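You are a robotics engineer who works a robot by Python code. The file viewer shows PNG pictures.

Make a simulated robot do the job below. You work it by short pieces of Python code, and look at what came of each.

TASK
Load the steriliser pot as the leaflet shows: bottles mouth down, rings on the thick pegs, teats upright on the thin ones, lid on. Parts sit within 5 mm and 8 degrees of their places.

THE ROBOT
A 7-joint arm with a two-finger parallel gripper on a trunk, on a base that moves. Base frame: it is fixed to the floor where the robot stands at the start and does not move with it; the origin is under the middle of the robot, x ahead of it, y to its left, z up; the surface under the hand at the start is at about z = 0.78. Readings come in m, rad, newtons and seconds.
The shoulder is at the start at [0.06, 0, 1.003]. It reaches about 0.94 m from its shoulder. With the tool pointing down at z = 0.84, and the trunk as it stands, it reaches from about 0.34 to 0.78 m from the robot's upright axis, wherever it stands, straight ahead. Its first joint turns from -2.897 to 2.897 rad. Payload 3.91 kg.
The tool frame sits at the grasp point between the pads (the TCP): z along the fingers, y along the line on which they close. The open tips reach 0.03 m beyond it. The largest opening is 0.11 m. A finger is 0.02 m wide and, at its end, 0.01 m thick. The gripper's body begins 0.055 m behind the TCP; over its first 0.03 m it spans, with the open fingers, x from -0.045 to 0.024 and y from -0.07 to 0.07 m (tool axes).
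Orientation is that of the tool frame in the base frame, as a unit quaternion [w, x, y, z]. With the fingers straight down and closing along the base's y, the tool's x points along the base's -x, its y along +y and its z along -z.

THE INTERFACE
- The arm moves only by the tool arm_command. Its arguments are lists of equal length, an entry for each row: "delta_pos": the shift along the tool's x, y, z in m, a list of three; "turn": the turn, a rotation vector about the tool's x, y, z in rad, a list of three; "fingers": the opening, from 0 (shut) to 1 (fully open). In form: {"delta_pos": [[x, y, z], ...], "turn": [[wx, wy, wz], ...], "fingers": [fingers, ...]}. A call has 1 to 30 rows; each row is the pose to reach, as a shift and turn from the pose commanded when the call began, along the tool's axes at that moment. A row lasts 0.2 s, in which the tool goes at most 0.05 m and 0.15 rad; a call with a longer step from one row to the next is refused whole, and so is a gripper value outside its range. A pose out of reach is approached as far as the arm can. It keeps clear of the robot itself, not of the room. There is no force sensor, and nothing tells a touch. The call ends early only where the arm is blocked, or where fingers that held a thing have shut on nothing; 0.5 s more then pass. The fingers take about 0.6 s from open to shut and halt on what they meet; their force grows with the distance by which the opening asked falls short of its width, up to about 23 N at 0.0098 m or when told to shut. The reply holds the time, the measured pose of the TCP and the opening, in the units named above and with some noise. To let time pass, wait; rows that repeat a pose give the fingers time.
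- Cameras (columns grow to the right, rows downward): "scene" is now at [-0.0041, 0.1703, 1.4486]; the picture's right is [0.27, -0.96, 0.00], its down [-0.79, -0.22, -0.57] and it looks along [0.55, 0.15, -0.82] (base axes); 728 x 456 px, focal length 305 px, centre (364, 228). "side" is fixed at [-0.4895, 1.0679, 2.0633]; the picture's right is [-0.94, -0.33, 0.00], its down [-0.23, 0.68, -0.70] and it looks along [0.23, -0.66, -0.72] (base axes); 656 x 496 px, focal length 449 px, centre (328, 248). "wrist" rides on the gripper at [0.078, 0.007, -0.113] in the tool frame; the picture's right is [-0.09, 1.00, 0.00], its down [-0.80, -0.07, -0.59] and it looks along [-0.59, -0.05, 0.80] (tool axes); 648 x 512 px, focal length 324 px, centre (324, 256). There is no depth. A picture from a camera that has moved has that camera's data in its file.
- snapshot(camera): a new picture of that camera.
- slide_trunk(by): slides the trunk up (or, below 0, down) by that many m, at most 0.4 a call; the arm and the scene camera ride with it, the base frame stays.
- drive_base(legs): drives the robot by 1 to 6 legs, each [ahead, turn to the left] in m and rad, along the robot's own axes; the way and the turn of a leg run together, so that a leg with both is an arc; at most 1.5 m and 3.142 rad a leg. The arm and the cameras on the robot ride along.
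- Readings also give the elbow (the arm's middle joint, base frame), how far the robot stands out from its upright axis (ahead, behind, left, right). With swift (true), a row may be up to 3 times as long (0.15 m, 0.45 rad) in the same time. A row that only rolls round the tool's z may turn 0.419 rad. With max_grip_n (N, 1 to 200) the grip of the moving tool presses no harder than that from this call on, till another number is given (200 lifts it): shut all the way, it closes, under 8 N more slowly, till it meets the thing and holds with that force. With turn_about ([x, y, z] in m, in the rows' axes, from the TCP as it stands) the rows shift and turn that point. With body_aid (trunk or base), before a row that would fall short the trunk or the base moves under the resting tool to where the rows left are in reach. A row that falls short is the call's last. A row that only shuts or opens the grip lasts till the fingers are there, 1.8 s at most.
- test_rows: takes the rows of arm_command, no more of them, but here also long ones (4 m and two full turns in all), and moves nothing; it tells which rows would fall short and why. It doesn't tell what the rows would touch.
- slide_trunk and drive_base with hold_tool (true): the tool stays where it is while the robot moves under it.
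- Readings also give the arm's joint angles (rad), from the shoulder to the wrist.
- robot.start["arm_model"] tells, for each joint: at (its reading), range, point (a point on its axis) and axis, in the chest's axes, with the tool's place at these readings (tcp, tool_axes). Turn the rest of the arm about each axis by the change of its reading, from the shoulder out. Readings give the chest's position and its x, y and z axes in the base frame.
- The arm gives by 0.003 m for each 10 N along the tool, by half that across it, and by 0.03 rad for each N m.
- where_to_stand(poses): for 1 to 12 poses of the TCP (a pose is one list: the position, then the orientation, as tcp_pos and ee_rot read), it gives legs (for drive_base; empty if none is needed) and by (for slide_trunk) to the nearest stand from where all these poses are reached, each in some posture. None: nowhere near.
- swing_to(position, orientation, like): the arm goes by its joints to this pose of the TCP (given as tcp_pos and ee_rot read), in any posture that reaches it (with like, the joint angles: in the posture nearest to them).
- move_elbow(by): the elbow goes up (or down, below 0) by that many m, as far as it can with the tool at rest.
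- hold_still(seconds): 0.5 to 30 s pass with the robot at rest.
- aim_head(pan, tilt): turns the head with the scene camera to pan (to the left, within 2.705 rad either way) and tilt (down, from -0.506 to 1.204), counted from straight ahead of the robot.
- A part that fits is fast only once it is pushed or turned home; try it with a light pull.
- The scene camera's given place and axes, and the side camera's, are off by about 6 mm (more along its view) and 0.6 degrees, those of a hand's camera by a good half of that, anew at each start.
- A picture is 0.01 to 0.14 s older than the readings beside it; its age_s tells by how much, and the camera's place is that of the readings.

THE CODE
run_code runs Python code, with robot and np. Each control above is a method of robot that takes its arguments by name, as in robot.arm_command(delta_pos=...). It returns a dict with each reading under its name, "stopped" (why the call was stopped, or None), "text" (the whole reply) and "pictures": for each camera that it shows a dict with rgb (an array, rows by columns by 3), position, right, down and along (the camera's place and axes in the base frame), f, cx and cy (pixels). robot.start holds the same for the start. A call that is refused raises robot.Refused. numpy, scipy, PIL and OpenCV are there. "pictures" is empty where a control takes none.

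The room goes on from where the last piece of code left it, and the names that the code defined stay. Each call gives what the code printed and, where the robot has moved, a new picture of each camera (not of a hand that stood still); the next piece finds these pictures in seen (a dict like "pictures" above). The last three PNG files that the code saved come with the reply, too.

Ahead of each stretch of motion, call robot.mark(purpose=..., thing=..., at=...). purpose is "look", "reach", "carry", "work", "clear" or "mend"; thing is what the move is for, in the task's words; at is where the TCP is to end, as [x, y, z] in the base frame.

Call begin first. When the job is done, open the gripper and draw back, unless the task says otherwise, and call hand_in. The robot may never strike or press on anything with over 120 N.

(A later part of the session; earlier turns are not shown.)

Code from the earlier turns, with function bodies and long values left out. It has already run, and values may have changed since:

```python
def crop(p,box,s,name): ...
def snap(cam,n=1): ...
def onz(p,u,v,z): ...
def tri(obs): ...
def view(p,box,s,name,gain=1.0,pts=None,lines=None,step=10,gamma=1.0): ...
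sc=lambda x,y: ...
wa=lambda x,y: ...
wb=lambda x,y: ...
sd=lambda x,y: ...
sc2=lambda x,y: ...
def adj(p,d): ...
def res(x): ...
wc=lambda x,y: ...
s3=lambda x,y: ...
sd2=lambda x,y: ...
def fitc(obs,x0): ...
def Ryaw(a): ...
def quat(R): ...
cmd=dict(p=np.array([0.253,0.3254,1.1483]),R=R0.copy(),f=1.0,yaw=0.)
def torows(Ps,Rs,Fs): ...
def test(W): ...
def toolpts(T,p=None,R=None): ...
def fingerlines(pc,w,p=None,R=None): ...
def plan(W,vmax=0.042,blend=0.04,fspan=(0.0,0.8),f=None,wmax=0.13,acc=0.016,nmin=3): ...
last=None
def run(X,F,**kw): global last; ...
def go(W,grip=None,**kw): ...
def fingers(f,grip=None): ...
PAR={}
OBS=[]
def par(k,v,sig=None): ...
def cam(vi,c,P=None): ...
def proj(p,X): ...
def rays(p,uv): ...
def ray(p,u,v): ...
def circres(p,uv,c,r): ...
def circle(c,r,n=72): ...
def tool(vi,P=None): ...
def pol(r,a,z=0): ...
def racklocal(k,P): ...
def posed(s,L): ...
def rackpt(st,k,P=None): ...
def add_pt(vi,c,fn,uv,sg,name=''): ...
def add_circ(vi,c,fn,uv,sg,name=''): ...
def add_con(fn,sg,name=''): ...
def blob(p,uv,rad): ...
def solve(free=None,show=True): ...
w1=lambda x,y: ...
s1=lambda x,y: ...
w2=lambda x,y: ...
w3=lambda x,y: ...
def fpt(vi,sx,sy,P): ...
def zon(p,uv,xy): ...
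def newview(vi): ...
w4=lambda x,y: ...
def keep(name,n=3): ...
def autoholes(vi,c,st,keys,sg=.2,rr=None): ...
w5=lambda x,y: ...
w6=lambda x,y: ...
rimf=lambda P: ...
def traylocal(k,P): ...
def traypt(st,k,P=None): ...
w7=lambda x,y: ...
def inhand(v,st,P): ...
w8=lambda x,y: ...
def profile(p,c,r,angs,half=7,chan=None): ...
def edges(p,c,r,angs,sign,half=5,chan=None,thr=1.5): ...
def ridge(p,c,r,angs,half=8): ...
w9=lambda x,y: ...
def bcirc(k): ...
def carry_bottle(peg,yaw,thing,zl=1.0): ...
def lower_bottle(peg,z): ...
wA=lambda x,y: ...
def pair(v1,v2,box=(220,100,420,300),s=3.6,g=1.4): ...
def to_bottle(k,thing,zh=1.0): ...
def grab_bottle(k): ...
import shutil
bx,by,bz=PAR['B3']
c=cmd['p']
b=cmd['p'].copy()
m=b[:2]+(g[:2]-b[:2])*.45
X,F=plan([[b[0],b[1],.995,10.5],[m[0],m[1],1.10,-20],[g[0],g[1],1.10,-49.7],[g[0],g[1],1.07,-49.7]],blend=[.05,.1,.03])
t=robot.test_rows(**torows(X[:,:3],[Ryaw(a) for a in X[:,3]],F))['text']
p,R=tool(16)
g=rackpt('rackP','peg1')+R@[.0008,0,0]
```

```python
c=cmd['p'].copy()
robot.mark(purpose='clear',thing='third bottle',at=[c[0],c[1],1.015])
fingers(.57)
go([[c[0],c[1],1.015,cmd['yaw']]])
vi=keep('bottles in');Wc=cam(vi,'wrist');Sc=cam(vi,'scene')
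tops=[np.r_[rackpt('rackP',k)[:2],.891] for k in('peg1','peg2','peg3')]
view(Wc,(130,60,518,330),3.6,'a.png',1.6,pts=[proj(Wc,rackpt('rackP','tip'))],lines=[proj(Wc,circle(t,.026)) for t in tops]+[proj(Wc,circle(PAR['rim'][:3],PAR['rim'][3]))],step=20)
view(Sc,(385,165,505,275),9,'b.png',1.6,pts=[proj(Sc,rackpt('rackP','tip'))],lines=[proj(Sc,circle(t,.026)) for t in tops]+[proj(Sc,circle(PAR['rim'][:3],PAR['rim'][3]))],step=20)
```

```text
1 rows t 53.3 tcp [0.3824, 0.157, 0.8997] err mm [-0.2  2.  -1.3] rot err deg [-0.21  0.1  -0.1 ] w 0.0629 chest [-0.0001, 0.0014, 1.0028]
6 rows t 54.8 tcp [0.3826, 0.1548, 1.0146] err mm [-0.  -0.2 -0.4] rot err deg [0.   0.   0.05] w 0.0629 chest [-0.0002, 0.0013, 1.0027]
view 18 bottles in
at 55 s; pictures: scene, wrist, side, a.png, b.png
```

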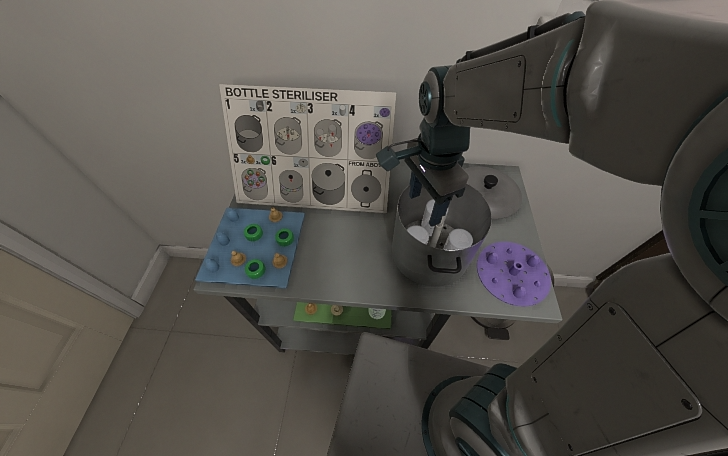

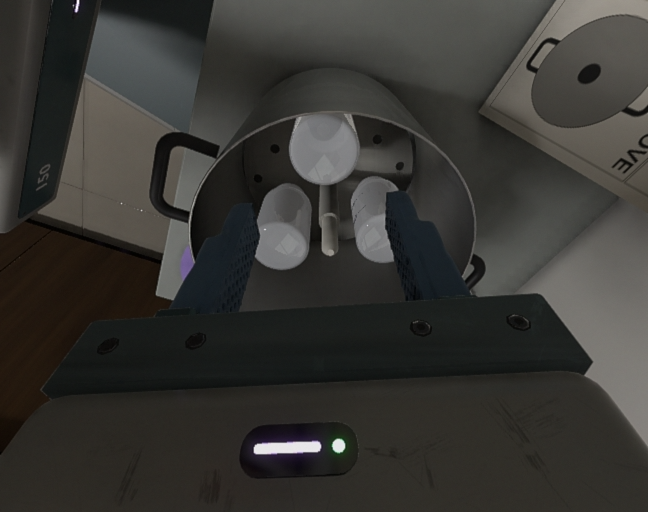

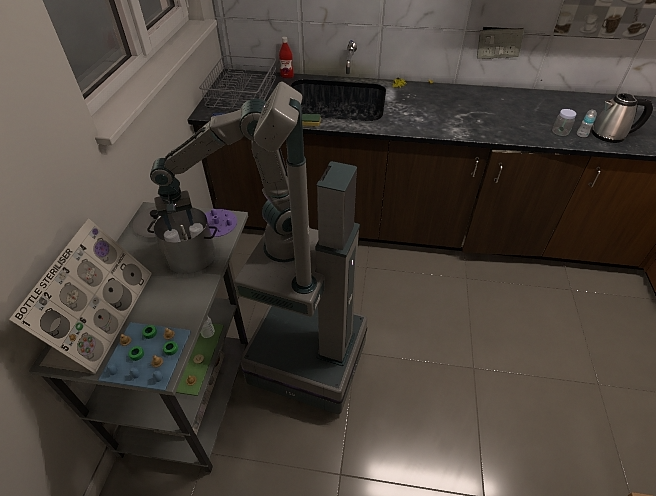

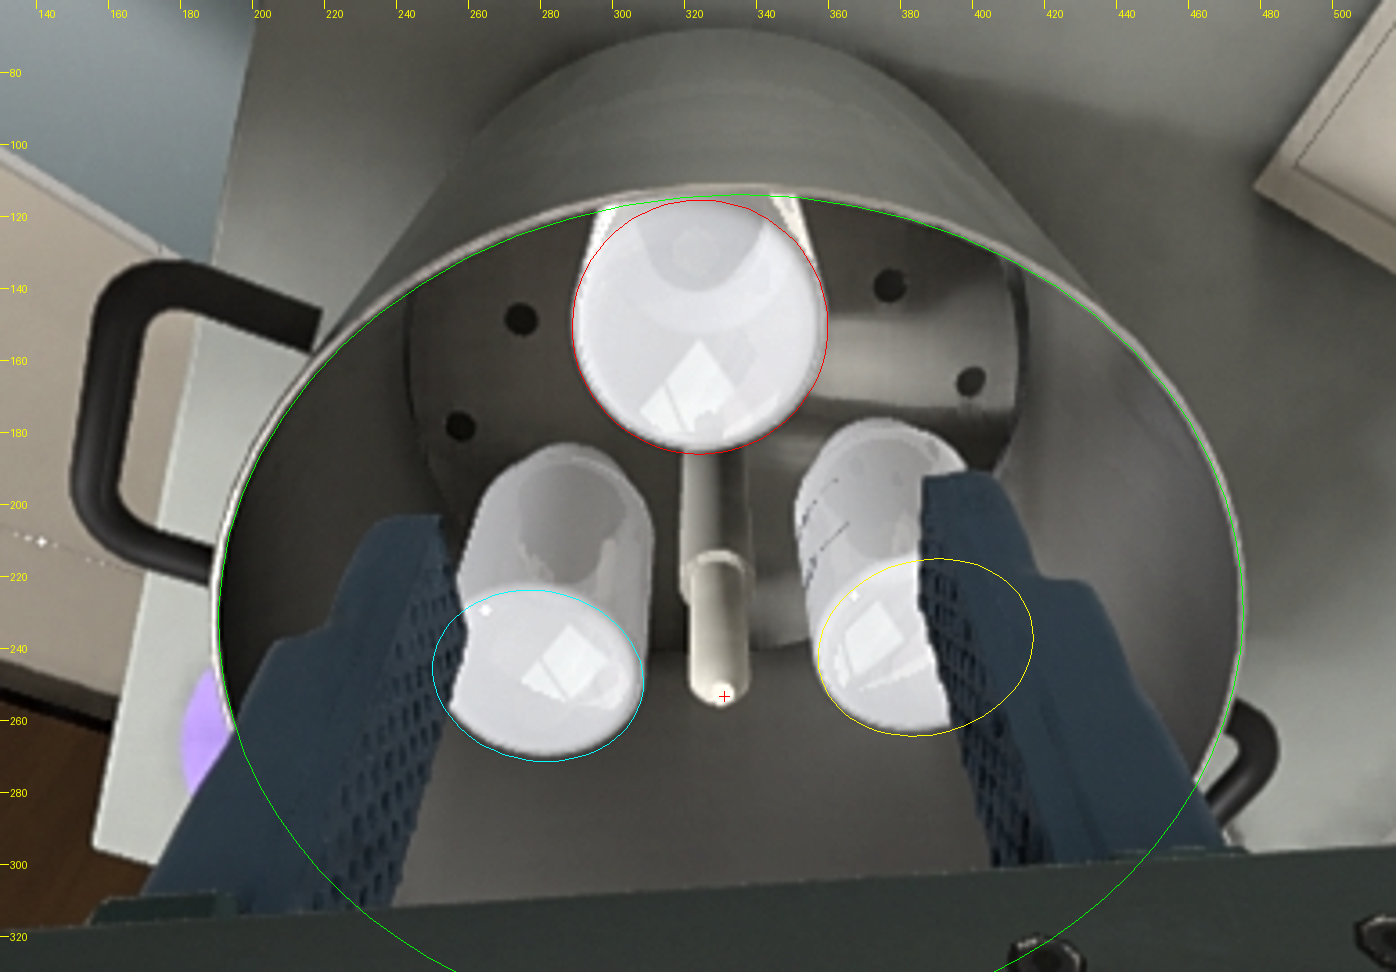

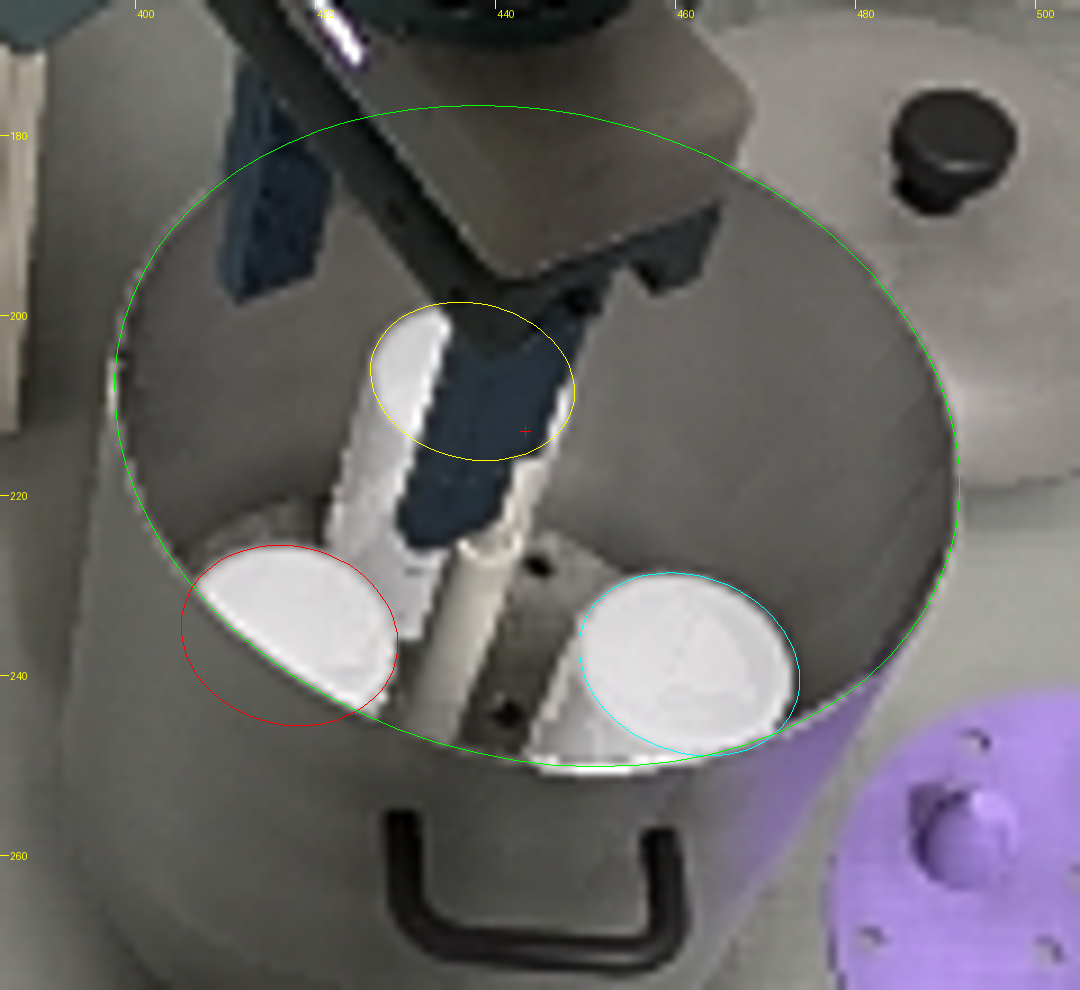

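```python
wB=lambda x,y:np.array((130+x/3.6,60+y/3.6))
for k,q in dict(h2=(521,319),h3=(460,427),h6=(890,286),h8=(971,381),tip=(722,695)).items(): add_pt(18,'wrist',lambda P,k=k:rackpt('rackP',k,P),wB(*q),.3,k)
add_pt(18,'wrist',lambda P:P['dot'],blob(cam(18,'wrist'),(589.5,73.5),16),.25,'dot');add_pt(18,'wrist',lambda P:P['tc'],wB(91,850),.7,'tc')
solve(show=['wrist','n18','rackP','rim','tray0','tc'])
print('shoulder',zon(cam(9,'wrist'),wA(634,396),PAR['rackP'][:2]),zon(cam(18,'wrist'),wB(717,578),PAR['rackP'][:2]))
tx,ty,tz=PAR['tray0'][:3]
robot.mark(purpose='reach',thing='purple tray',at=[tx,ty,.818])
go([[tx,ty,1.015,10.5],[tx,ty,.868,10.5]],f=.38,blend=.05,fspan=(0,.6))
vi=keep('pre tray');Wc=cam(vi,'wrist')
TK=['hub']+[a+str(i) for a in 'KN' for i in range(3)]+[a+str(i) for a in 'io' for i in range(6)]
view(Wc,(130,0,518,300),3.6,'a.png',1.3,pts=[proj(Wc,traypt('tray0',k)) for k in TK],lines=[proj(Wc,circle(PAR['tray0'][:3],.086))],step=20)
```

```text
cost 147.0 1052
wrist [ 0.0002 -0.0026  0.0016 -0.0053 -0.0023 -0.0002] +- [0.2 0.5 0.9 1.2 1.1 1.1]
tc [ 0.3255 -0.192   0.7792] +- [0.8 1.3 1.7]
rim [0.4194 0.1128 0.9486 0.0952] +- [0.3 0.3 0.9 0.1]
tray0 [ 0.4159 -0.0882  0.7822  3.3262] +- [0.6 0.5 1.3 2.3]
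rackP [0.4189 0.1126 0.7954 0.1804] +- [0.4 0.3 1.  1.6]
n18 [ 0.0007 -0.0003 -0.0011  0.0005 -0.0036 -0.0017] +- [0.5 0.5 0.4 1.4 1.6 1.2]
bad: [(('h8', 4, 'wrist'), 2.1)]
shoulder (np.float64(0.8948), -0.0001) (np.float64(0.8959), -0.0002)
14 rows t 58.1 tcp [0.4148, -0.0885, 0.8672] err mm [-1.1 -0.3 -0.8] rot err deg [-0.23 -0.02 -0.06] w 0.0422 chest [-0.0002, 0.0014, 1.0029]
view 19 pre tray
at 58 s; pictures: scene, wrist, side, a.png
```

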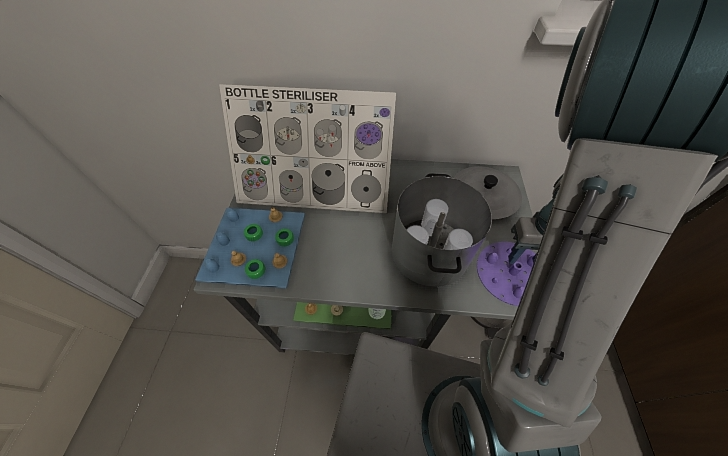

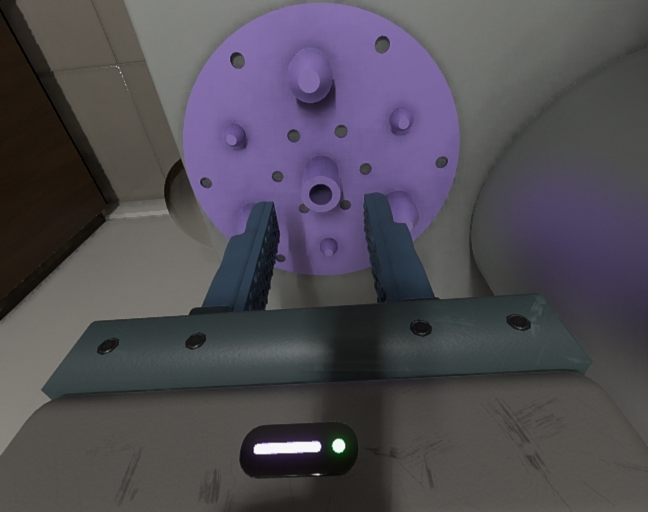

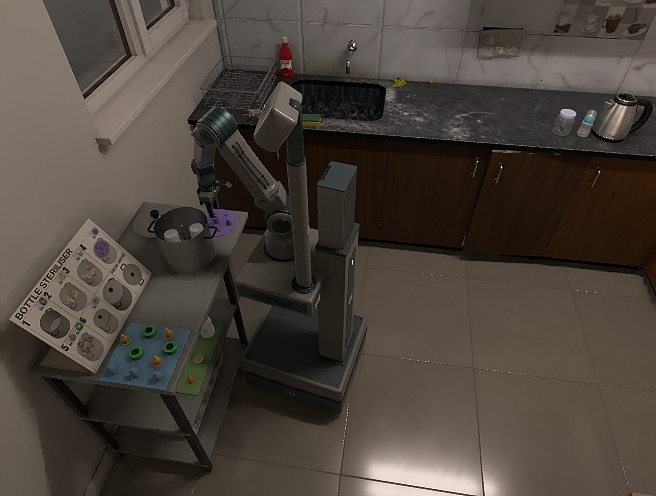

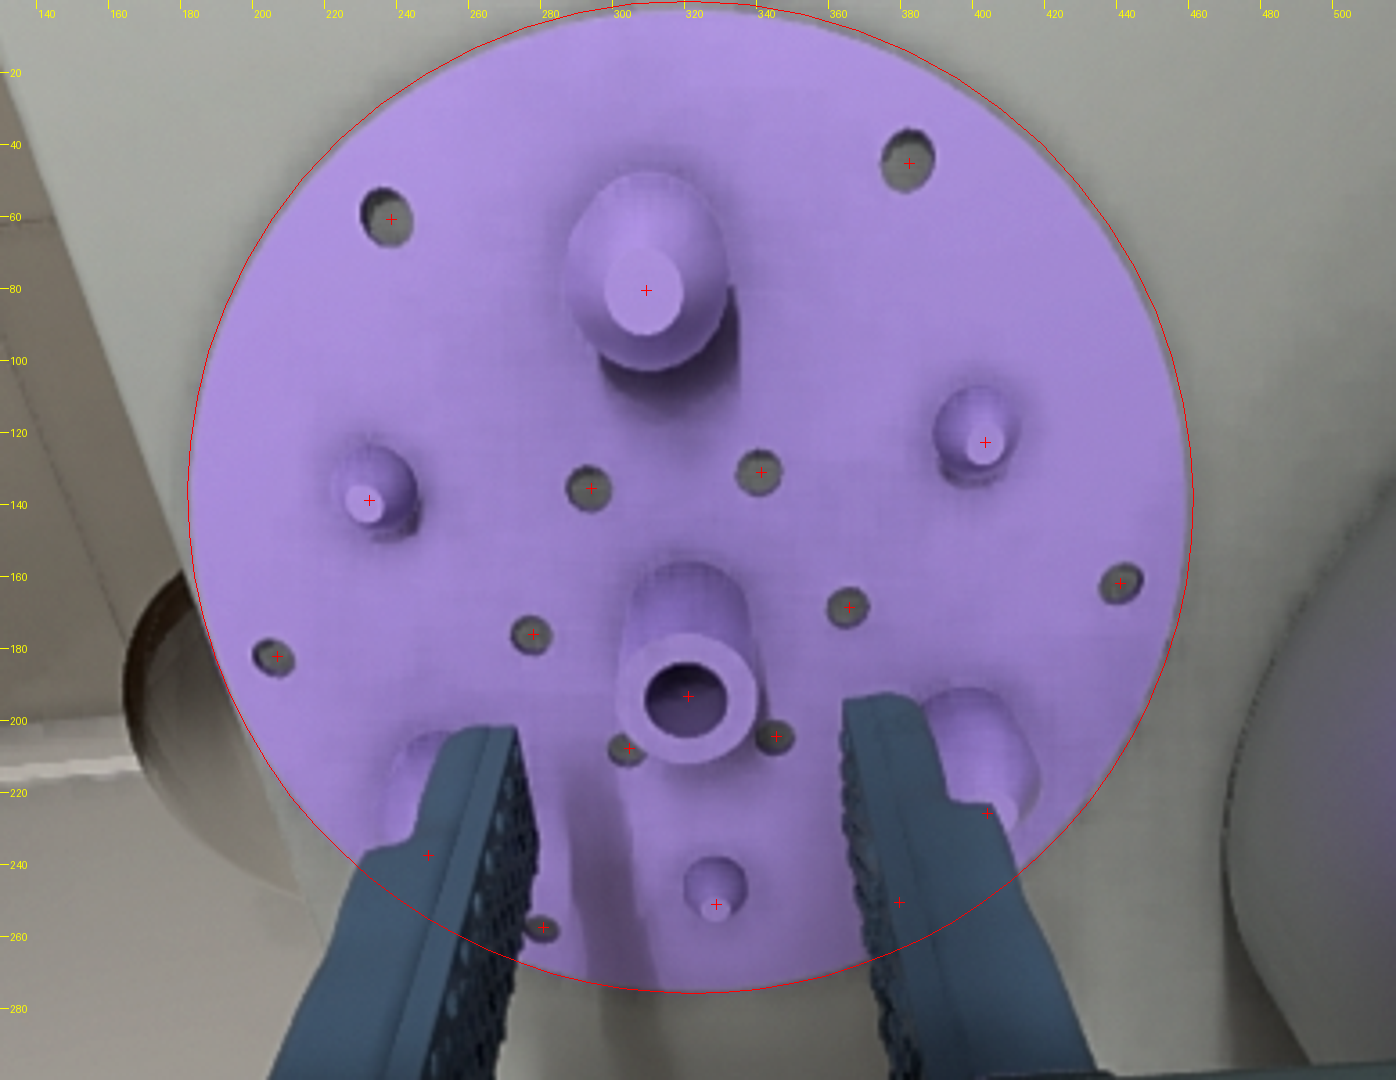

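```python
for k,q in dict(K0=(644,291),N0=(364,504),N2=(984,445),N1=(715,909),hub=(686,699),o0=(386,217),o5=(908,160),o1=(273,657),o4=(1121,583),i0=(589,488),i5=(759,472),i1=(531,635),i4=(848,607)).items(): add_pt(19,'wrist',lambda P,k=k:traypt('tray0',k,P),wA(*q),.3,k)
solve(show=['n19','rackP','tray0','traygeo'])
tx,ty,tz=PAR['tray0'][:3]
go([[tx,ty,.818,10.5]],f=.35,acc=.012)
fingers(0,grip=200)
assert .018<last['width']<.025
vi=keep('tray gripped')
sx,sy=PAR['rackP'][:2]
robot.mark(purpose='carry',thing='purple tray',at=[sx,sy,.935])
go([[tx,ty,1.025,10.5],[sx,sy,1.025,10.5],[sx,sy,.992,10.5]],blend=[.035,.03],vmax=.038,acc=.012)
vi=keep('tray over');Wc=cam(vi,'wrist')
par('tray1',[sx,sy,.992-.036,PAR['tray0'][3],0,0],[.02,.02,.02,.2,.02,.02])
view(Wc,(60,0,588,330),2.7,'a.png',1.3,pts=[proj(Wc,traypt('tray1',k)) for k in TK],lines=[proj(Wc,circle(PAR['tray1'][:3],.0855)),proj(Wc,circle(PAR['rim'][:3],PAR['rim'][3]))],step=20)
```

```text
cost 152.4 1090
traygeo [0.0558 0.0264 0.0558 0.0096 0.028  0.0749 0.0305] +- [0.2 0.6 0.2 0.3 0.1 0.2 0.4]
tray0 [ 0.416  -0.0881  0.7826  3.3266] +- [0.5 0.4 1.2 1.9]
rackP [0.4189 0.1126 0.7956 0.1805] +- [0.4 0.3 1.  1.6]
n19 [ 0.0003  0.0001 -0.0007  0.0021 -0.0006 -0.0004] +- [0.5 0.4 0.5 1.8 1.9 1.6]
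bad: [(('h8', 4, 'wrist'), 2.2)]
5 rows t 59.3 tcp [0.4153, -0.0886, 0.8172] err mm [-0.7 -0.5 -0.8] rot err deg [-0.12  0.1  -0.06] w 0.0393 chest [0.0001, 0.0013, 1.0029]
1 rows t 59.9 tcp [0.4152, -0.0884, 0.8174] err mm [-0.8 -0.3 -0.6] rot err deg [-0.12  0.1  -0.06] w 0.0216 chest [-0.0001, 0.0014, 1.0029]
view 20 tray gripped
15 rows t 63.4 tcp [0.4191, 0.1137, 0.9917] err mm [ 0.2  1.1 -0.3] rot err deg [-0.12  0.1  -0.06] w 0.0216 chest [-0.0001, 0.0014, 1.0028]
view 21 tray over
at 63 s; pictures: scene, wrist, side, a.png
```

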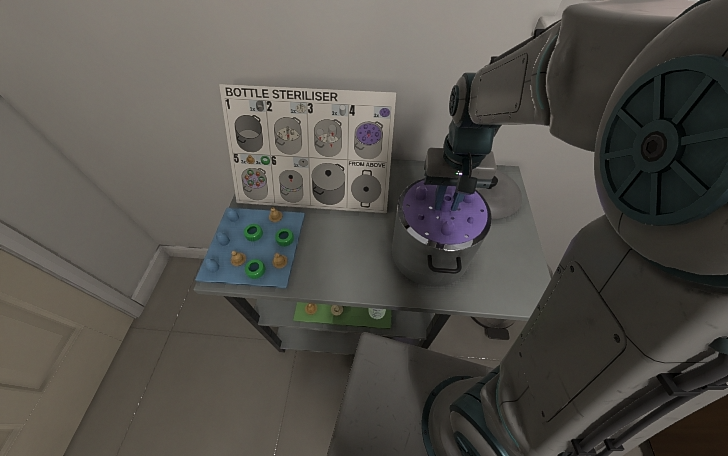

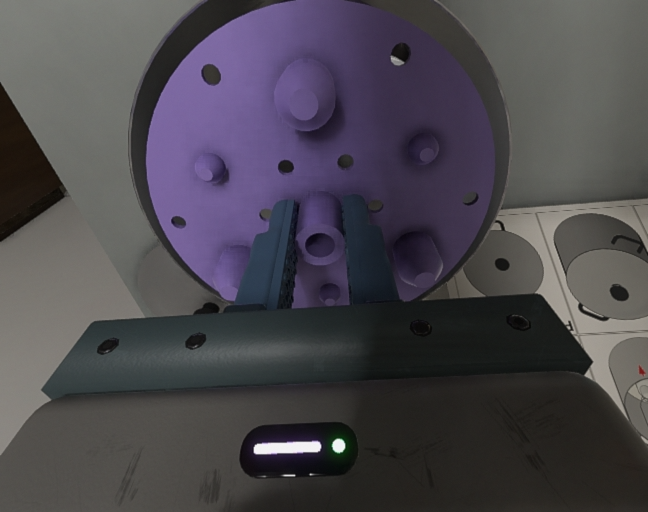

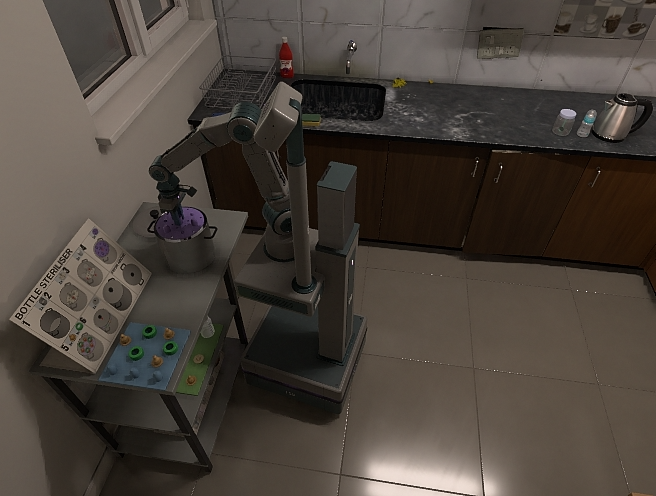

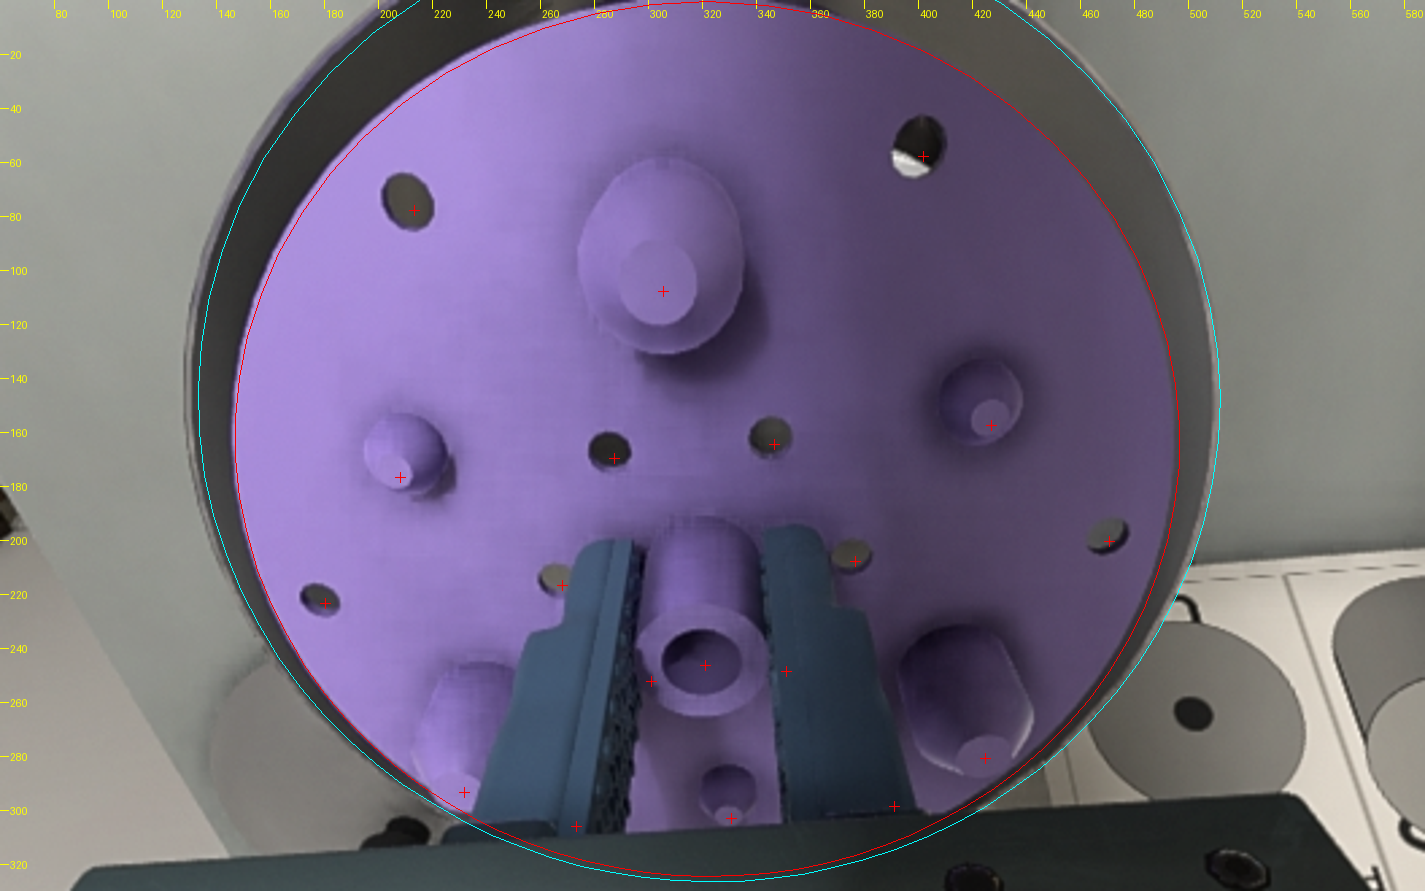

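```python
wC=lambda x,y:np.array((60+x/2.7,y/2.7))
TH=dict(K0=(658,282),N0=(394,471),N2=(990,418),K2=(985,755),hub=(702,661),o0=(408,201),o5=(919,146),o1=(320,599),o4=(1108,535),i0=(609,451),i5=(771,437),i4=(852,555))
for k,q in TH.items(): add_pt(21,'wrist',lambda P,k=k:traypt('tray1',k,P),wC(*q),.35,k)
add_circ(21,'wrist',rimf,[wC(*q) for q in [(188,390),(215,232),(290,92),(388,2),(1012,2),(1140,135),(1214,390),(1178,593),(1110,705),(240,600),(340,735)]],.7,'rim')
add_pt(21,'wrist',lambda P:P['dot'],blob(cam(21,'wrist'),wC(1194,714),11),.25,'dot')
solve(show=['n21','rackP','rim','tray1','traygeo'])
print('in hand',inhand(21,'tray1',PAR),'tool-cmd',(tool(21)[0]-cmd['p'])*1e3,'tray-stem',(PAR['tray1'][:2]-PAR['rackP'][:2])*1e3)
Wc=cam(21,'wrist')
view(Wc,(60,0,588,330),2.7,'a.png',1.6,pts=[proj(Wc,traypt('tray1',k)) for k in TK],lines=[proj(Wc,circle(PAR['tray1'][:3],.0855)),proj(Wc,circle(PAR['rim'][:3],PAR['rim'][3]))],step=20)
```

```text
cost 167.2 1157
rim [0.4194 0.1128 0.9489 0.0952] +- [0.3 0.2 0.9 0.1]
traygeo [0.0559 0.0269 0.0557 0.0097 0.028  0.0748 0.0307] +- [0.2 0.3 0.2 0.2 0.1 0.2 0.3]
rackP [0.4189 0.1125 0.7956 0.1805] +- [0.4 0.3 1.  1.6]
n21 [ 0.001   0.0007 -0.0005  0.002  -0.0008 -0.0005] +- [0.4 0.4 0.4 1.6 2.  1.5]
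tray1 [ 0.4188  0.1128  0.9557  3.3271 -0.0007  0.0002] +- [0.4 0.3 1.1 2.1 2.7 4.3]
bad: [(('h8', 4, 'wrist'), 2.2)]
in hand [-0.00070516  0.00009448  0.03587531] tool-cmd [-0.84247576  0.0619521  -0.38204607] tray-stem [-0.08708456  0.23299727]
at 63 s; pictures: a.png
```

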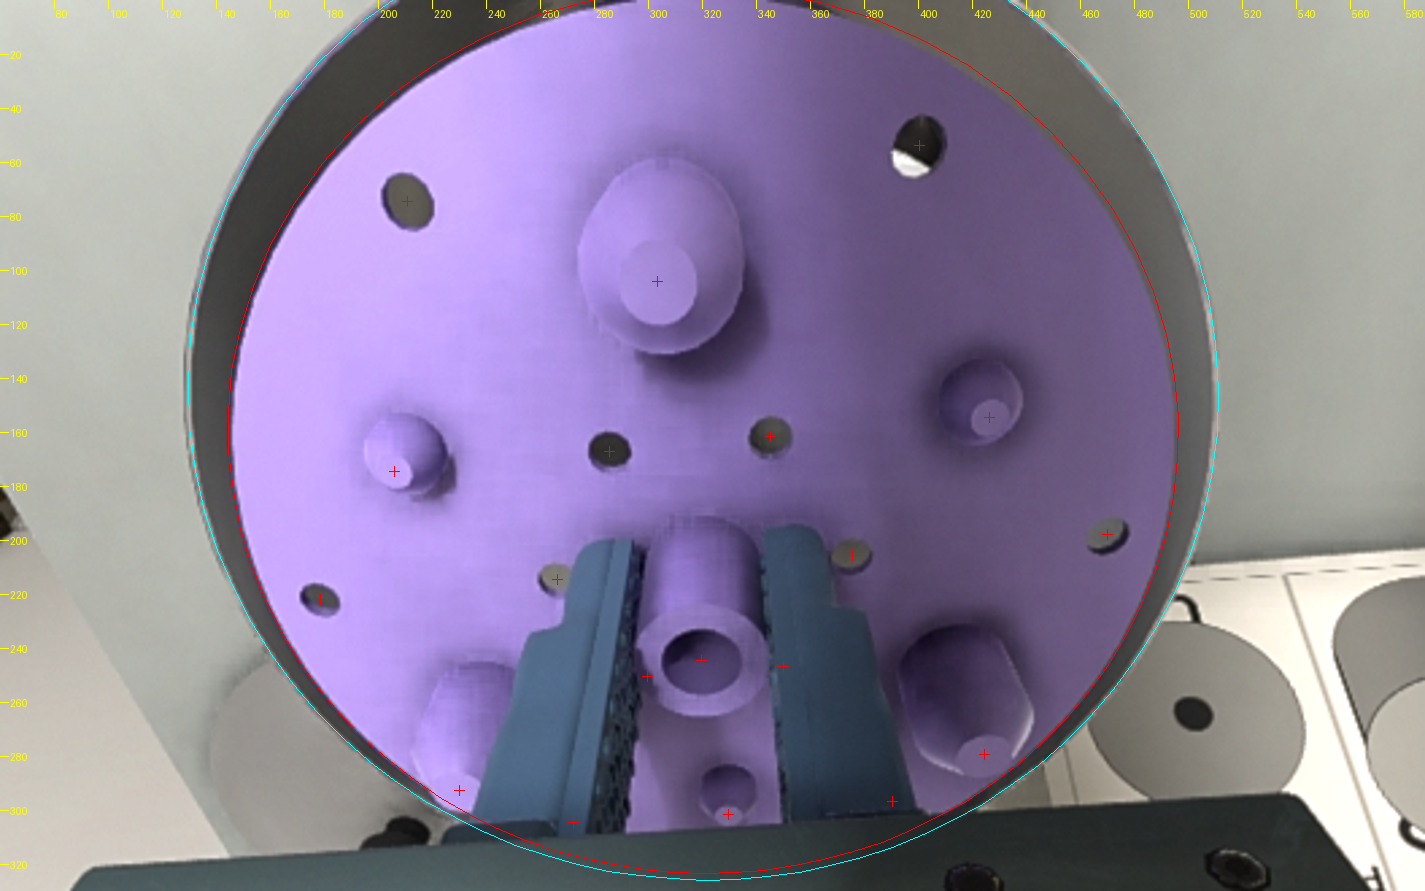

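```python
par('sh',[.102,.0085],.005)
shf=lambda st:(lambda P:(P[st][:3]+[0,0,P['sh'][0]],P['sh'][1]))
add_circ(9,'wrist',shf('rackP'),[wA(*q) for q in [(635,304),(540,400),(726,395),(700,331),(566,335)]],.6,'sh')
add_circ(2,'wrist',shf('rack1'),[w4(*q) for q in [(607,688),(548,738),(667,735)]],.5,'sh')
add_circ(1,'wrist',shf('rack1'),[w1(*q) for q in [(547,863),(485,915),(610,912)]],.5,'sh')
add_circ(18,'wrist',shf('rackP'),[wB(*q) for q in [(717,549),(680,580),(755,578)]],.5,'sh')
solve(free=['sh']);zs=PAR['rackP'][2]+PAR['sh'][0];print(zs)
zt=zs+.003+.0359-.001;print(zt)
assert .931<zt<.939
go([[sx-.0003,sy,zt,10.5]],vmax=.012,acc=.005)
vi=keep('tray down');Wc=cam(vi,'wrist')
par('tray2',[sx,sy,zt-.036,PAR['tray0'][3],0,0],[.02,.02,.02,.2,.02,.02])
view(Wc,(60,0,588,330),2.7,'b.png',1.6,pts=[wC(*q) for q in TH.values()],lines=[proj(Wc,circle(PAR['rim'][:3],PAR['rim'][3]))],step=20)
pair(21,22,(240,170,400,310),4.5,1.6)
```

```text
cost 5.8 16
sh [0.1035 0.0085] +- [0.5 0.1]
bad: []
0.8991626344268316
0.9370626344268317
7 rows t 64.9 tcp [0.4176, 0.1138, 0.9378] err mm [-1.   1.2  0.7] rot err deg [-0.11 -0.01 -0.06] w 0.0216 chest [-0.0002, 0.0014, 1.0026]
view 22 tray down
at 65 s; pictures: scene, wrist, side, b.png, a.png
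```

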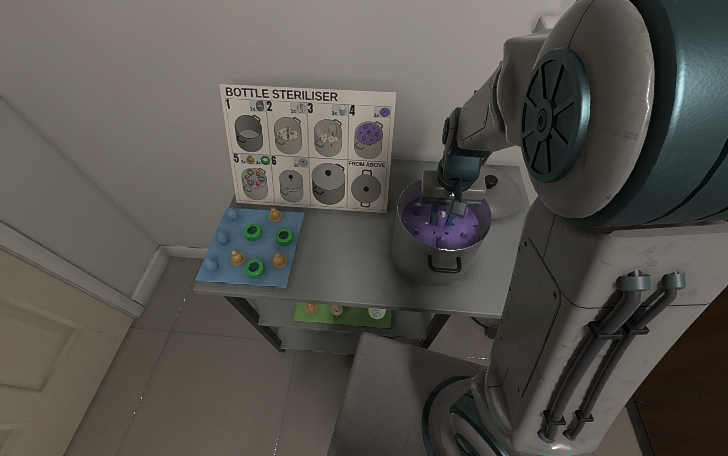

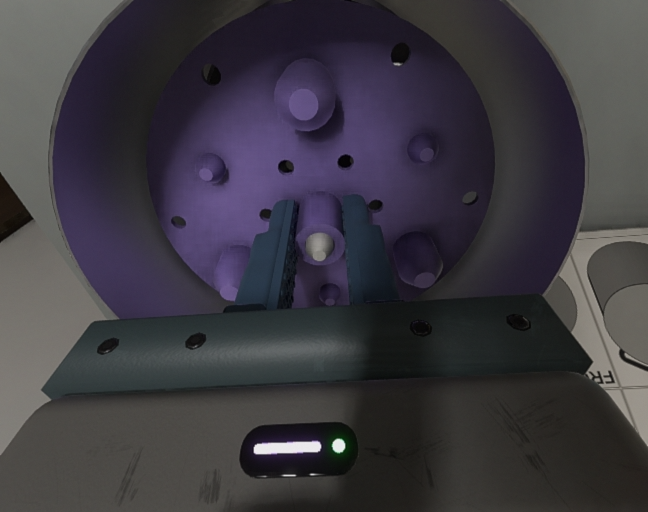

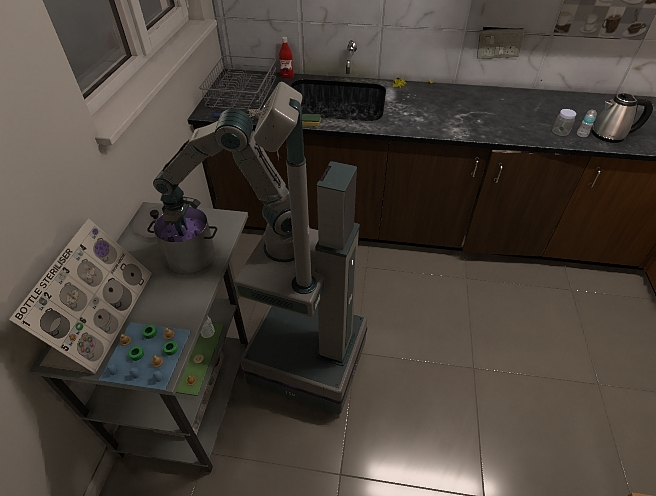

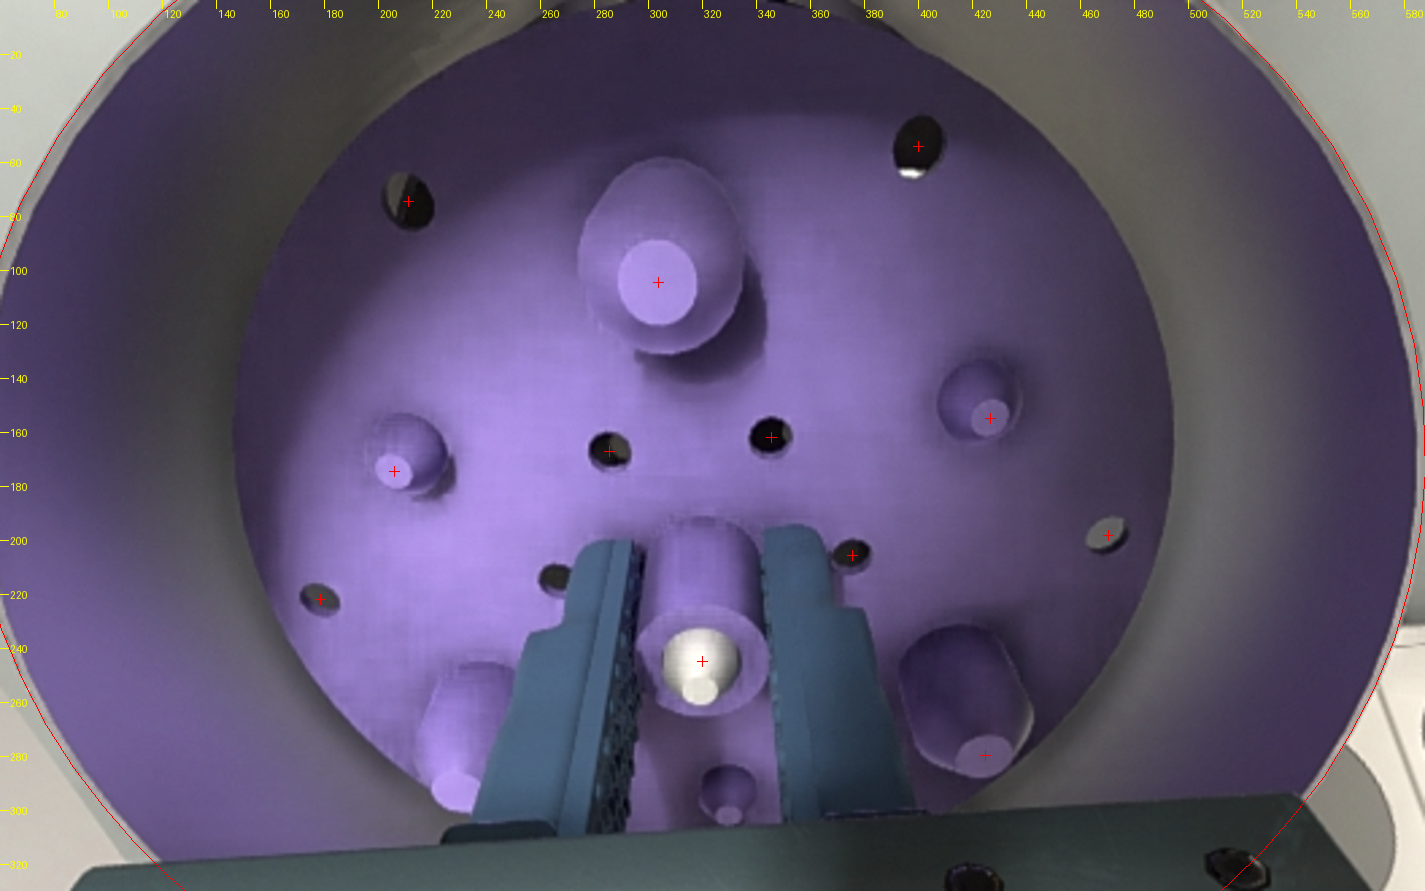

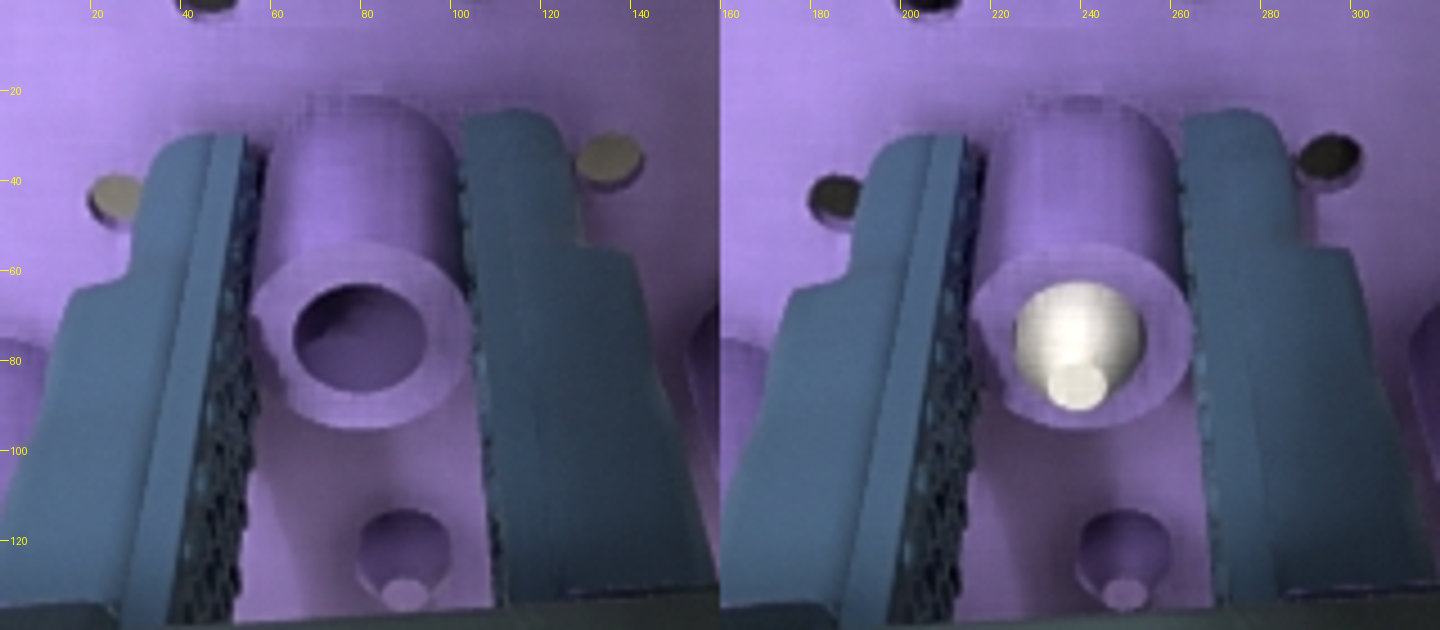

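```python
for k,q in TH.items(): add_pt(22,'wrist',lambda P,k=k:traypt('tray2',k,P),wC(*q),.35,k)
tipuv=np.array([240+1078/4.5-160,170+386/4.5])
add_pt(22,'wrist',lambda P:rackpt('rackP','tip',P),tipuv,.35,'tip')
Wc=cam(22,'wrist')
add_circ(22,'wrist',rimf,[wC(*q) for q in [(180,3),(62,140),(1198,3),(1330,150),(1420,430),(1385,660),(1305,796)]],.7,'rim')
OBS[:]=[o for o in OBS if o[0]!='cmdp22']
solve(show=['n22','rackP','rim','tray2','rackgeo','sh'])
Wc=cam(22,'wrist')
print('tool-cmd',(tool(22)[0]-cmd['p'])*1e3)
hb=traypt('tray2','hub');print('protrusion',zon(Wc,tipuv,hb[:2])[0]-hb[2],rackpt('rackP','tip')[2]-hb[2],'tray top - shoulder',PAR['tray2'][2]-PAR['rackP'][2]-PAR['sh'][0],'tray thickness on table',PAR['tray0'][2]-PAR['tc'][2])
```

```text
cost 177.6 1221
rackgeo [0.03   0.06   0.076  0.055  0.0405 0.1451 0.0894] +- [0.1 0.1 0.1 0.1 0.3 0.4 0.2]
rim [0.4194 0.1128 0.9489 0.0953] +- [0.3 0.2 0.9 0.1]
rackP [0.4187 0.1126 0.7956 0.1803] +- [0.4 0.2 1.  1.6]
sh [0.1035 0.0086] +- [0.5 0.1]
n22 [-0.0001 -0.0003  0.0006  0.0013  0.0003 -0.0004] +- [0.3 0.4 0.3 2.2 2.2 2.3]
tray2 [ 0.4186  0.1128  0.902   3.3263 -0.0011 -0.0001] +- [0.4 0.3 1.  2.8 3.1 4.3]
bad: [(('h8', 4, 'wrist'), 2.2)]
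tool-cmd [-0.58751773  0.15952555  0.71417263]
protrusion 0.008035001229310557 0.00800607926185204 tray top - shoulder 0.0028197292750412467 tray thickness on table 0.002947401743383593
at 65 s; pictures: none, as the robot has not moved
```

```python
W15=cam(15,'wrist');W11=cam(11,'wrist')
print('ring hole',fitc([(W15,[w9(*q) for q in [(300,256),(411,278),(346,208),(366,327)]]),(W11,[w9(*q) for q in [(391,565),(482,576),(430,529),(440,611)]]),(cam(1,'wrist'),[w2(*q) for q in [(751,850),(917,785),(872,745),(800,894)]])],[.345,.559,.806,.0125]))
for q in [(259,240),(468,265)]: print(zon(W15,w9(*q),PAR['R3'][:2]))
for q in [(579,265),(744,255)]: print('peg',zon(cam(22,'wrist'),wC(*q),traypt('tray2','K0')[:2]))
c=cmd['p'].copy()
robot.mark(purpose='work',thing='purple tray',at=[c[0],c[1],c[2]-.002])
run(np.array([[c[0],c[1],c[2]-.002,10.5]]),[0])
robot.mark(purpose='clear',thing='purple tray',at=[c[0],c[1],1.01])
run(np.array([[c[0],c[1],c[2]+.0007,10.5]]),[.33])
vi=keep('tray released');pair(22,23,(180,30,460,310),2.7,1.6);shutil.copy('a.png','b.png')
assert last['width']>.028
def to_part(k,thing,yaw,f,zg,zpre=.865):
    x,y,z=PAR[k];c=cmd['p'].copy();y0=cmd['yaw']
    robot.mark(purpose='reach',thing=thing,at=[x,y,zg])
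    t=(.29-c[1])/(y-c[1]);m=c[:2]+t*(np.array([x,y])-c[:2])
    go([[c[0],c[1],1.02,y0],[m[0],m[1],1.015,y0+(yaw-y0)*t],[x,y,zpre+.045,yaw],[x,y,zpre,yaw]],f=f,fspan=(.2,.8),blend=[.035,.08,.04])
    vi=keep('pre '+k);Wc=cam(vi,'wrist')
    L=[proj(Wc,circle(PAR[k],.0125))] if k[0]=='R' else [proj(Wc,circle([x,y,.789],.0175))]
    view(Wc,(170,60,478,300),4.5,'a.png',1.3,lines=L,pts=[proj(Wc,PAR[k]) for k in('R1','R2','R3','T1','T2','T3')],step=20)
    return vi
vi=to_part('R2','first ring',10.6,.58,.82)
```

```text
ring hole (array([0.34626918, 0.55946458, 0.80561471, 0.01237146]), np.float64(0.22521176141036198))
(np.float64(0.8474), -0.0128)
(np.float64(0.7288), 0.0166)
peg (np.float64(0.947), -0.009)
peg (np.float64(0.9218), 0.0112)
1 rows t 65.4 tcp [0.4176, 0.1138, 0.9378] err mm [-1.   1.2  2.7] rot err deg [-0.11 -0.01 -0.06] w 0.0216 chest [-0.0005, 0.0013, 1.0026]
1 rows t 66.1 tcp [0.4177, 0.114, 0.9375] err mm [-0.9  1.4 -0.3] rot err deg [-0.11 -0.01 -0.06] w 0.0363 chest [0.0, 0.0015, 1.0024]
view 23 tray released
15 rows t 69.6 tcp [0.3523, 0.4768, 0.8661] err mm [-1.3  1.1  1.1] rot err deg [-0.11 -0.01 -0.05] w 0.0634 chest [-0.0001, 0.0015, 1.0022]
view 24 pre R2
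at 70 s; pictures: scene, wrist, side, b.png, a.png
```

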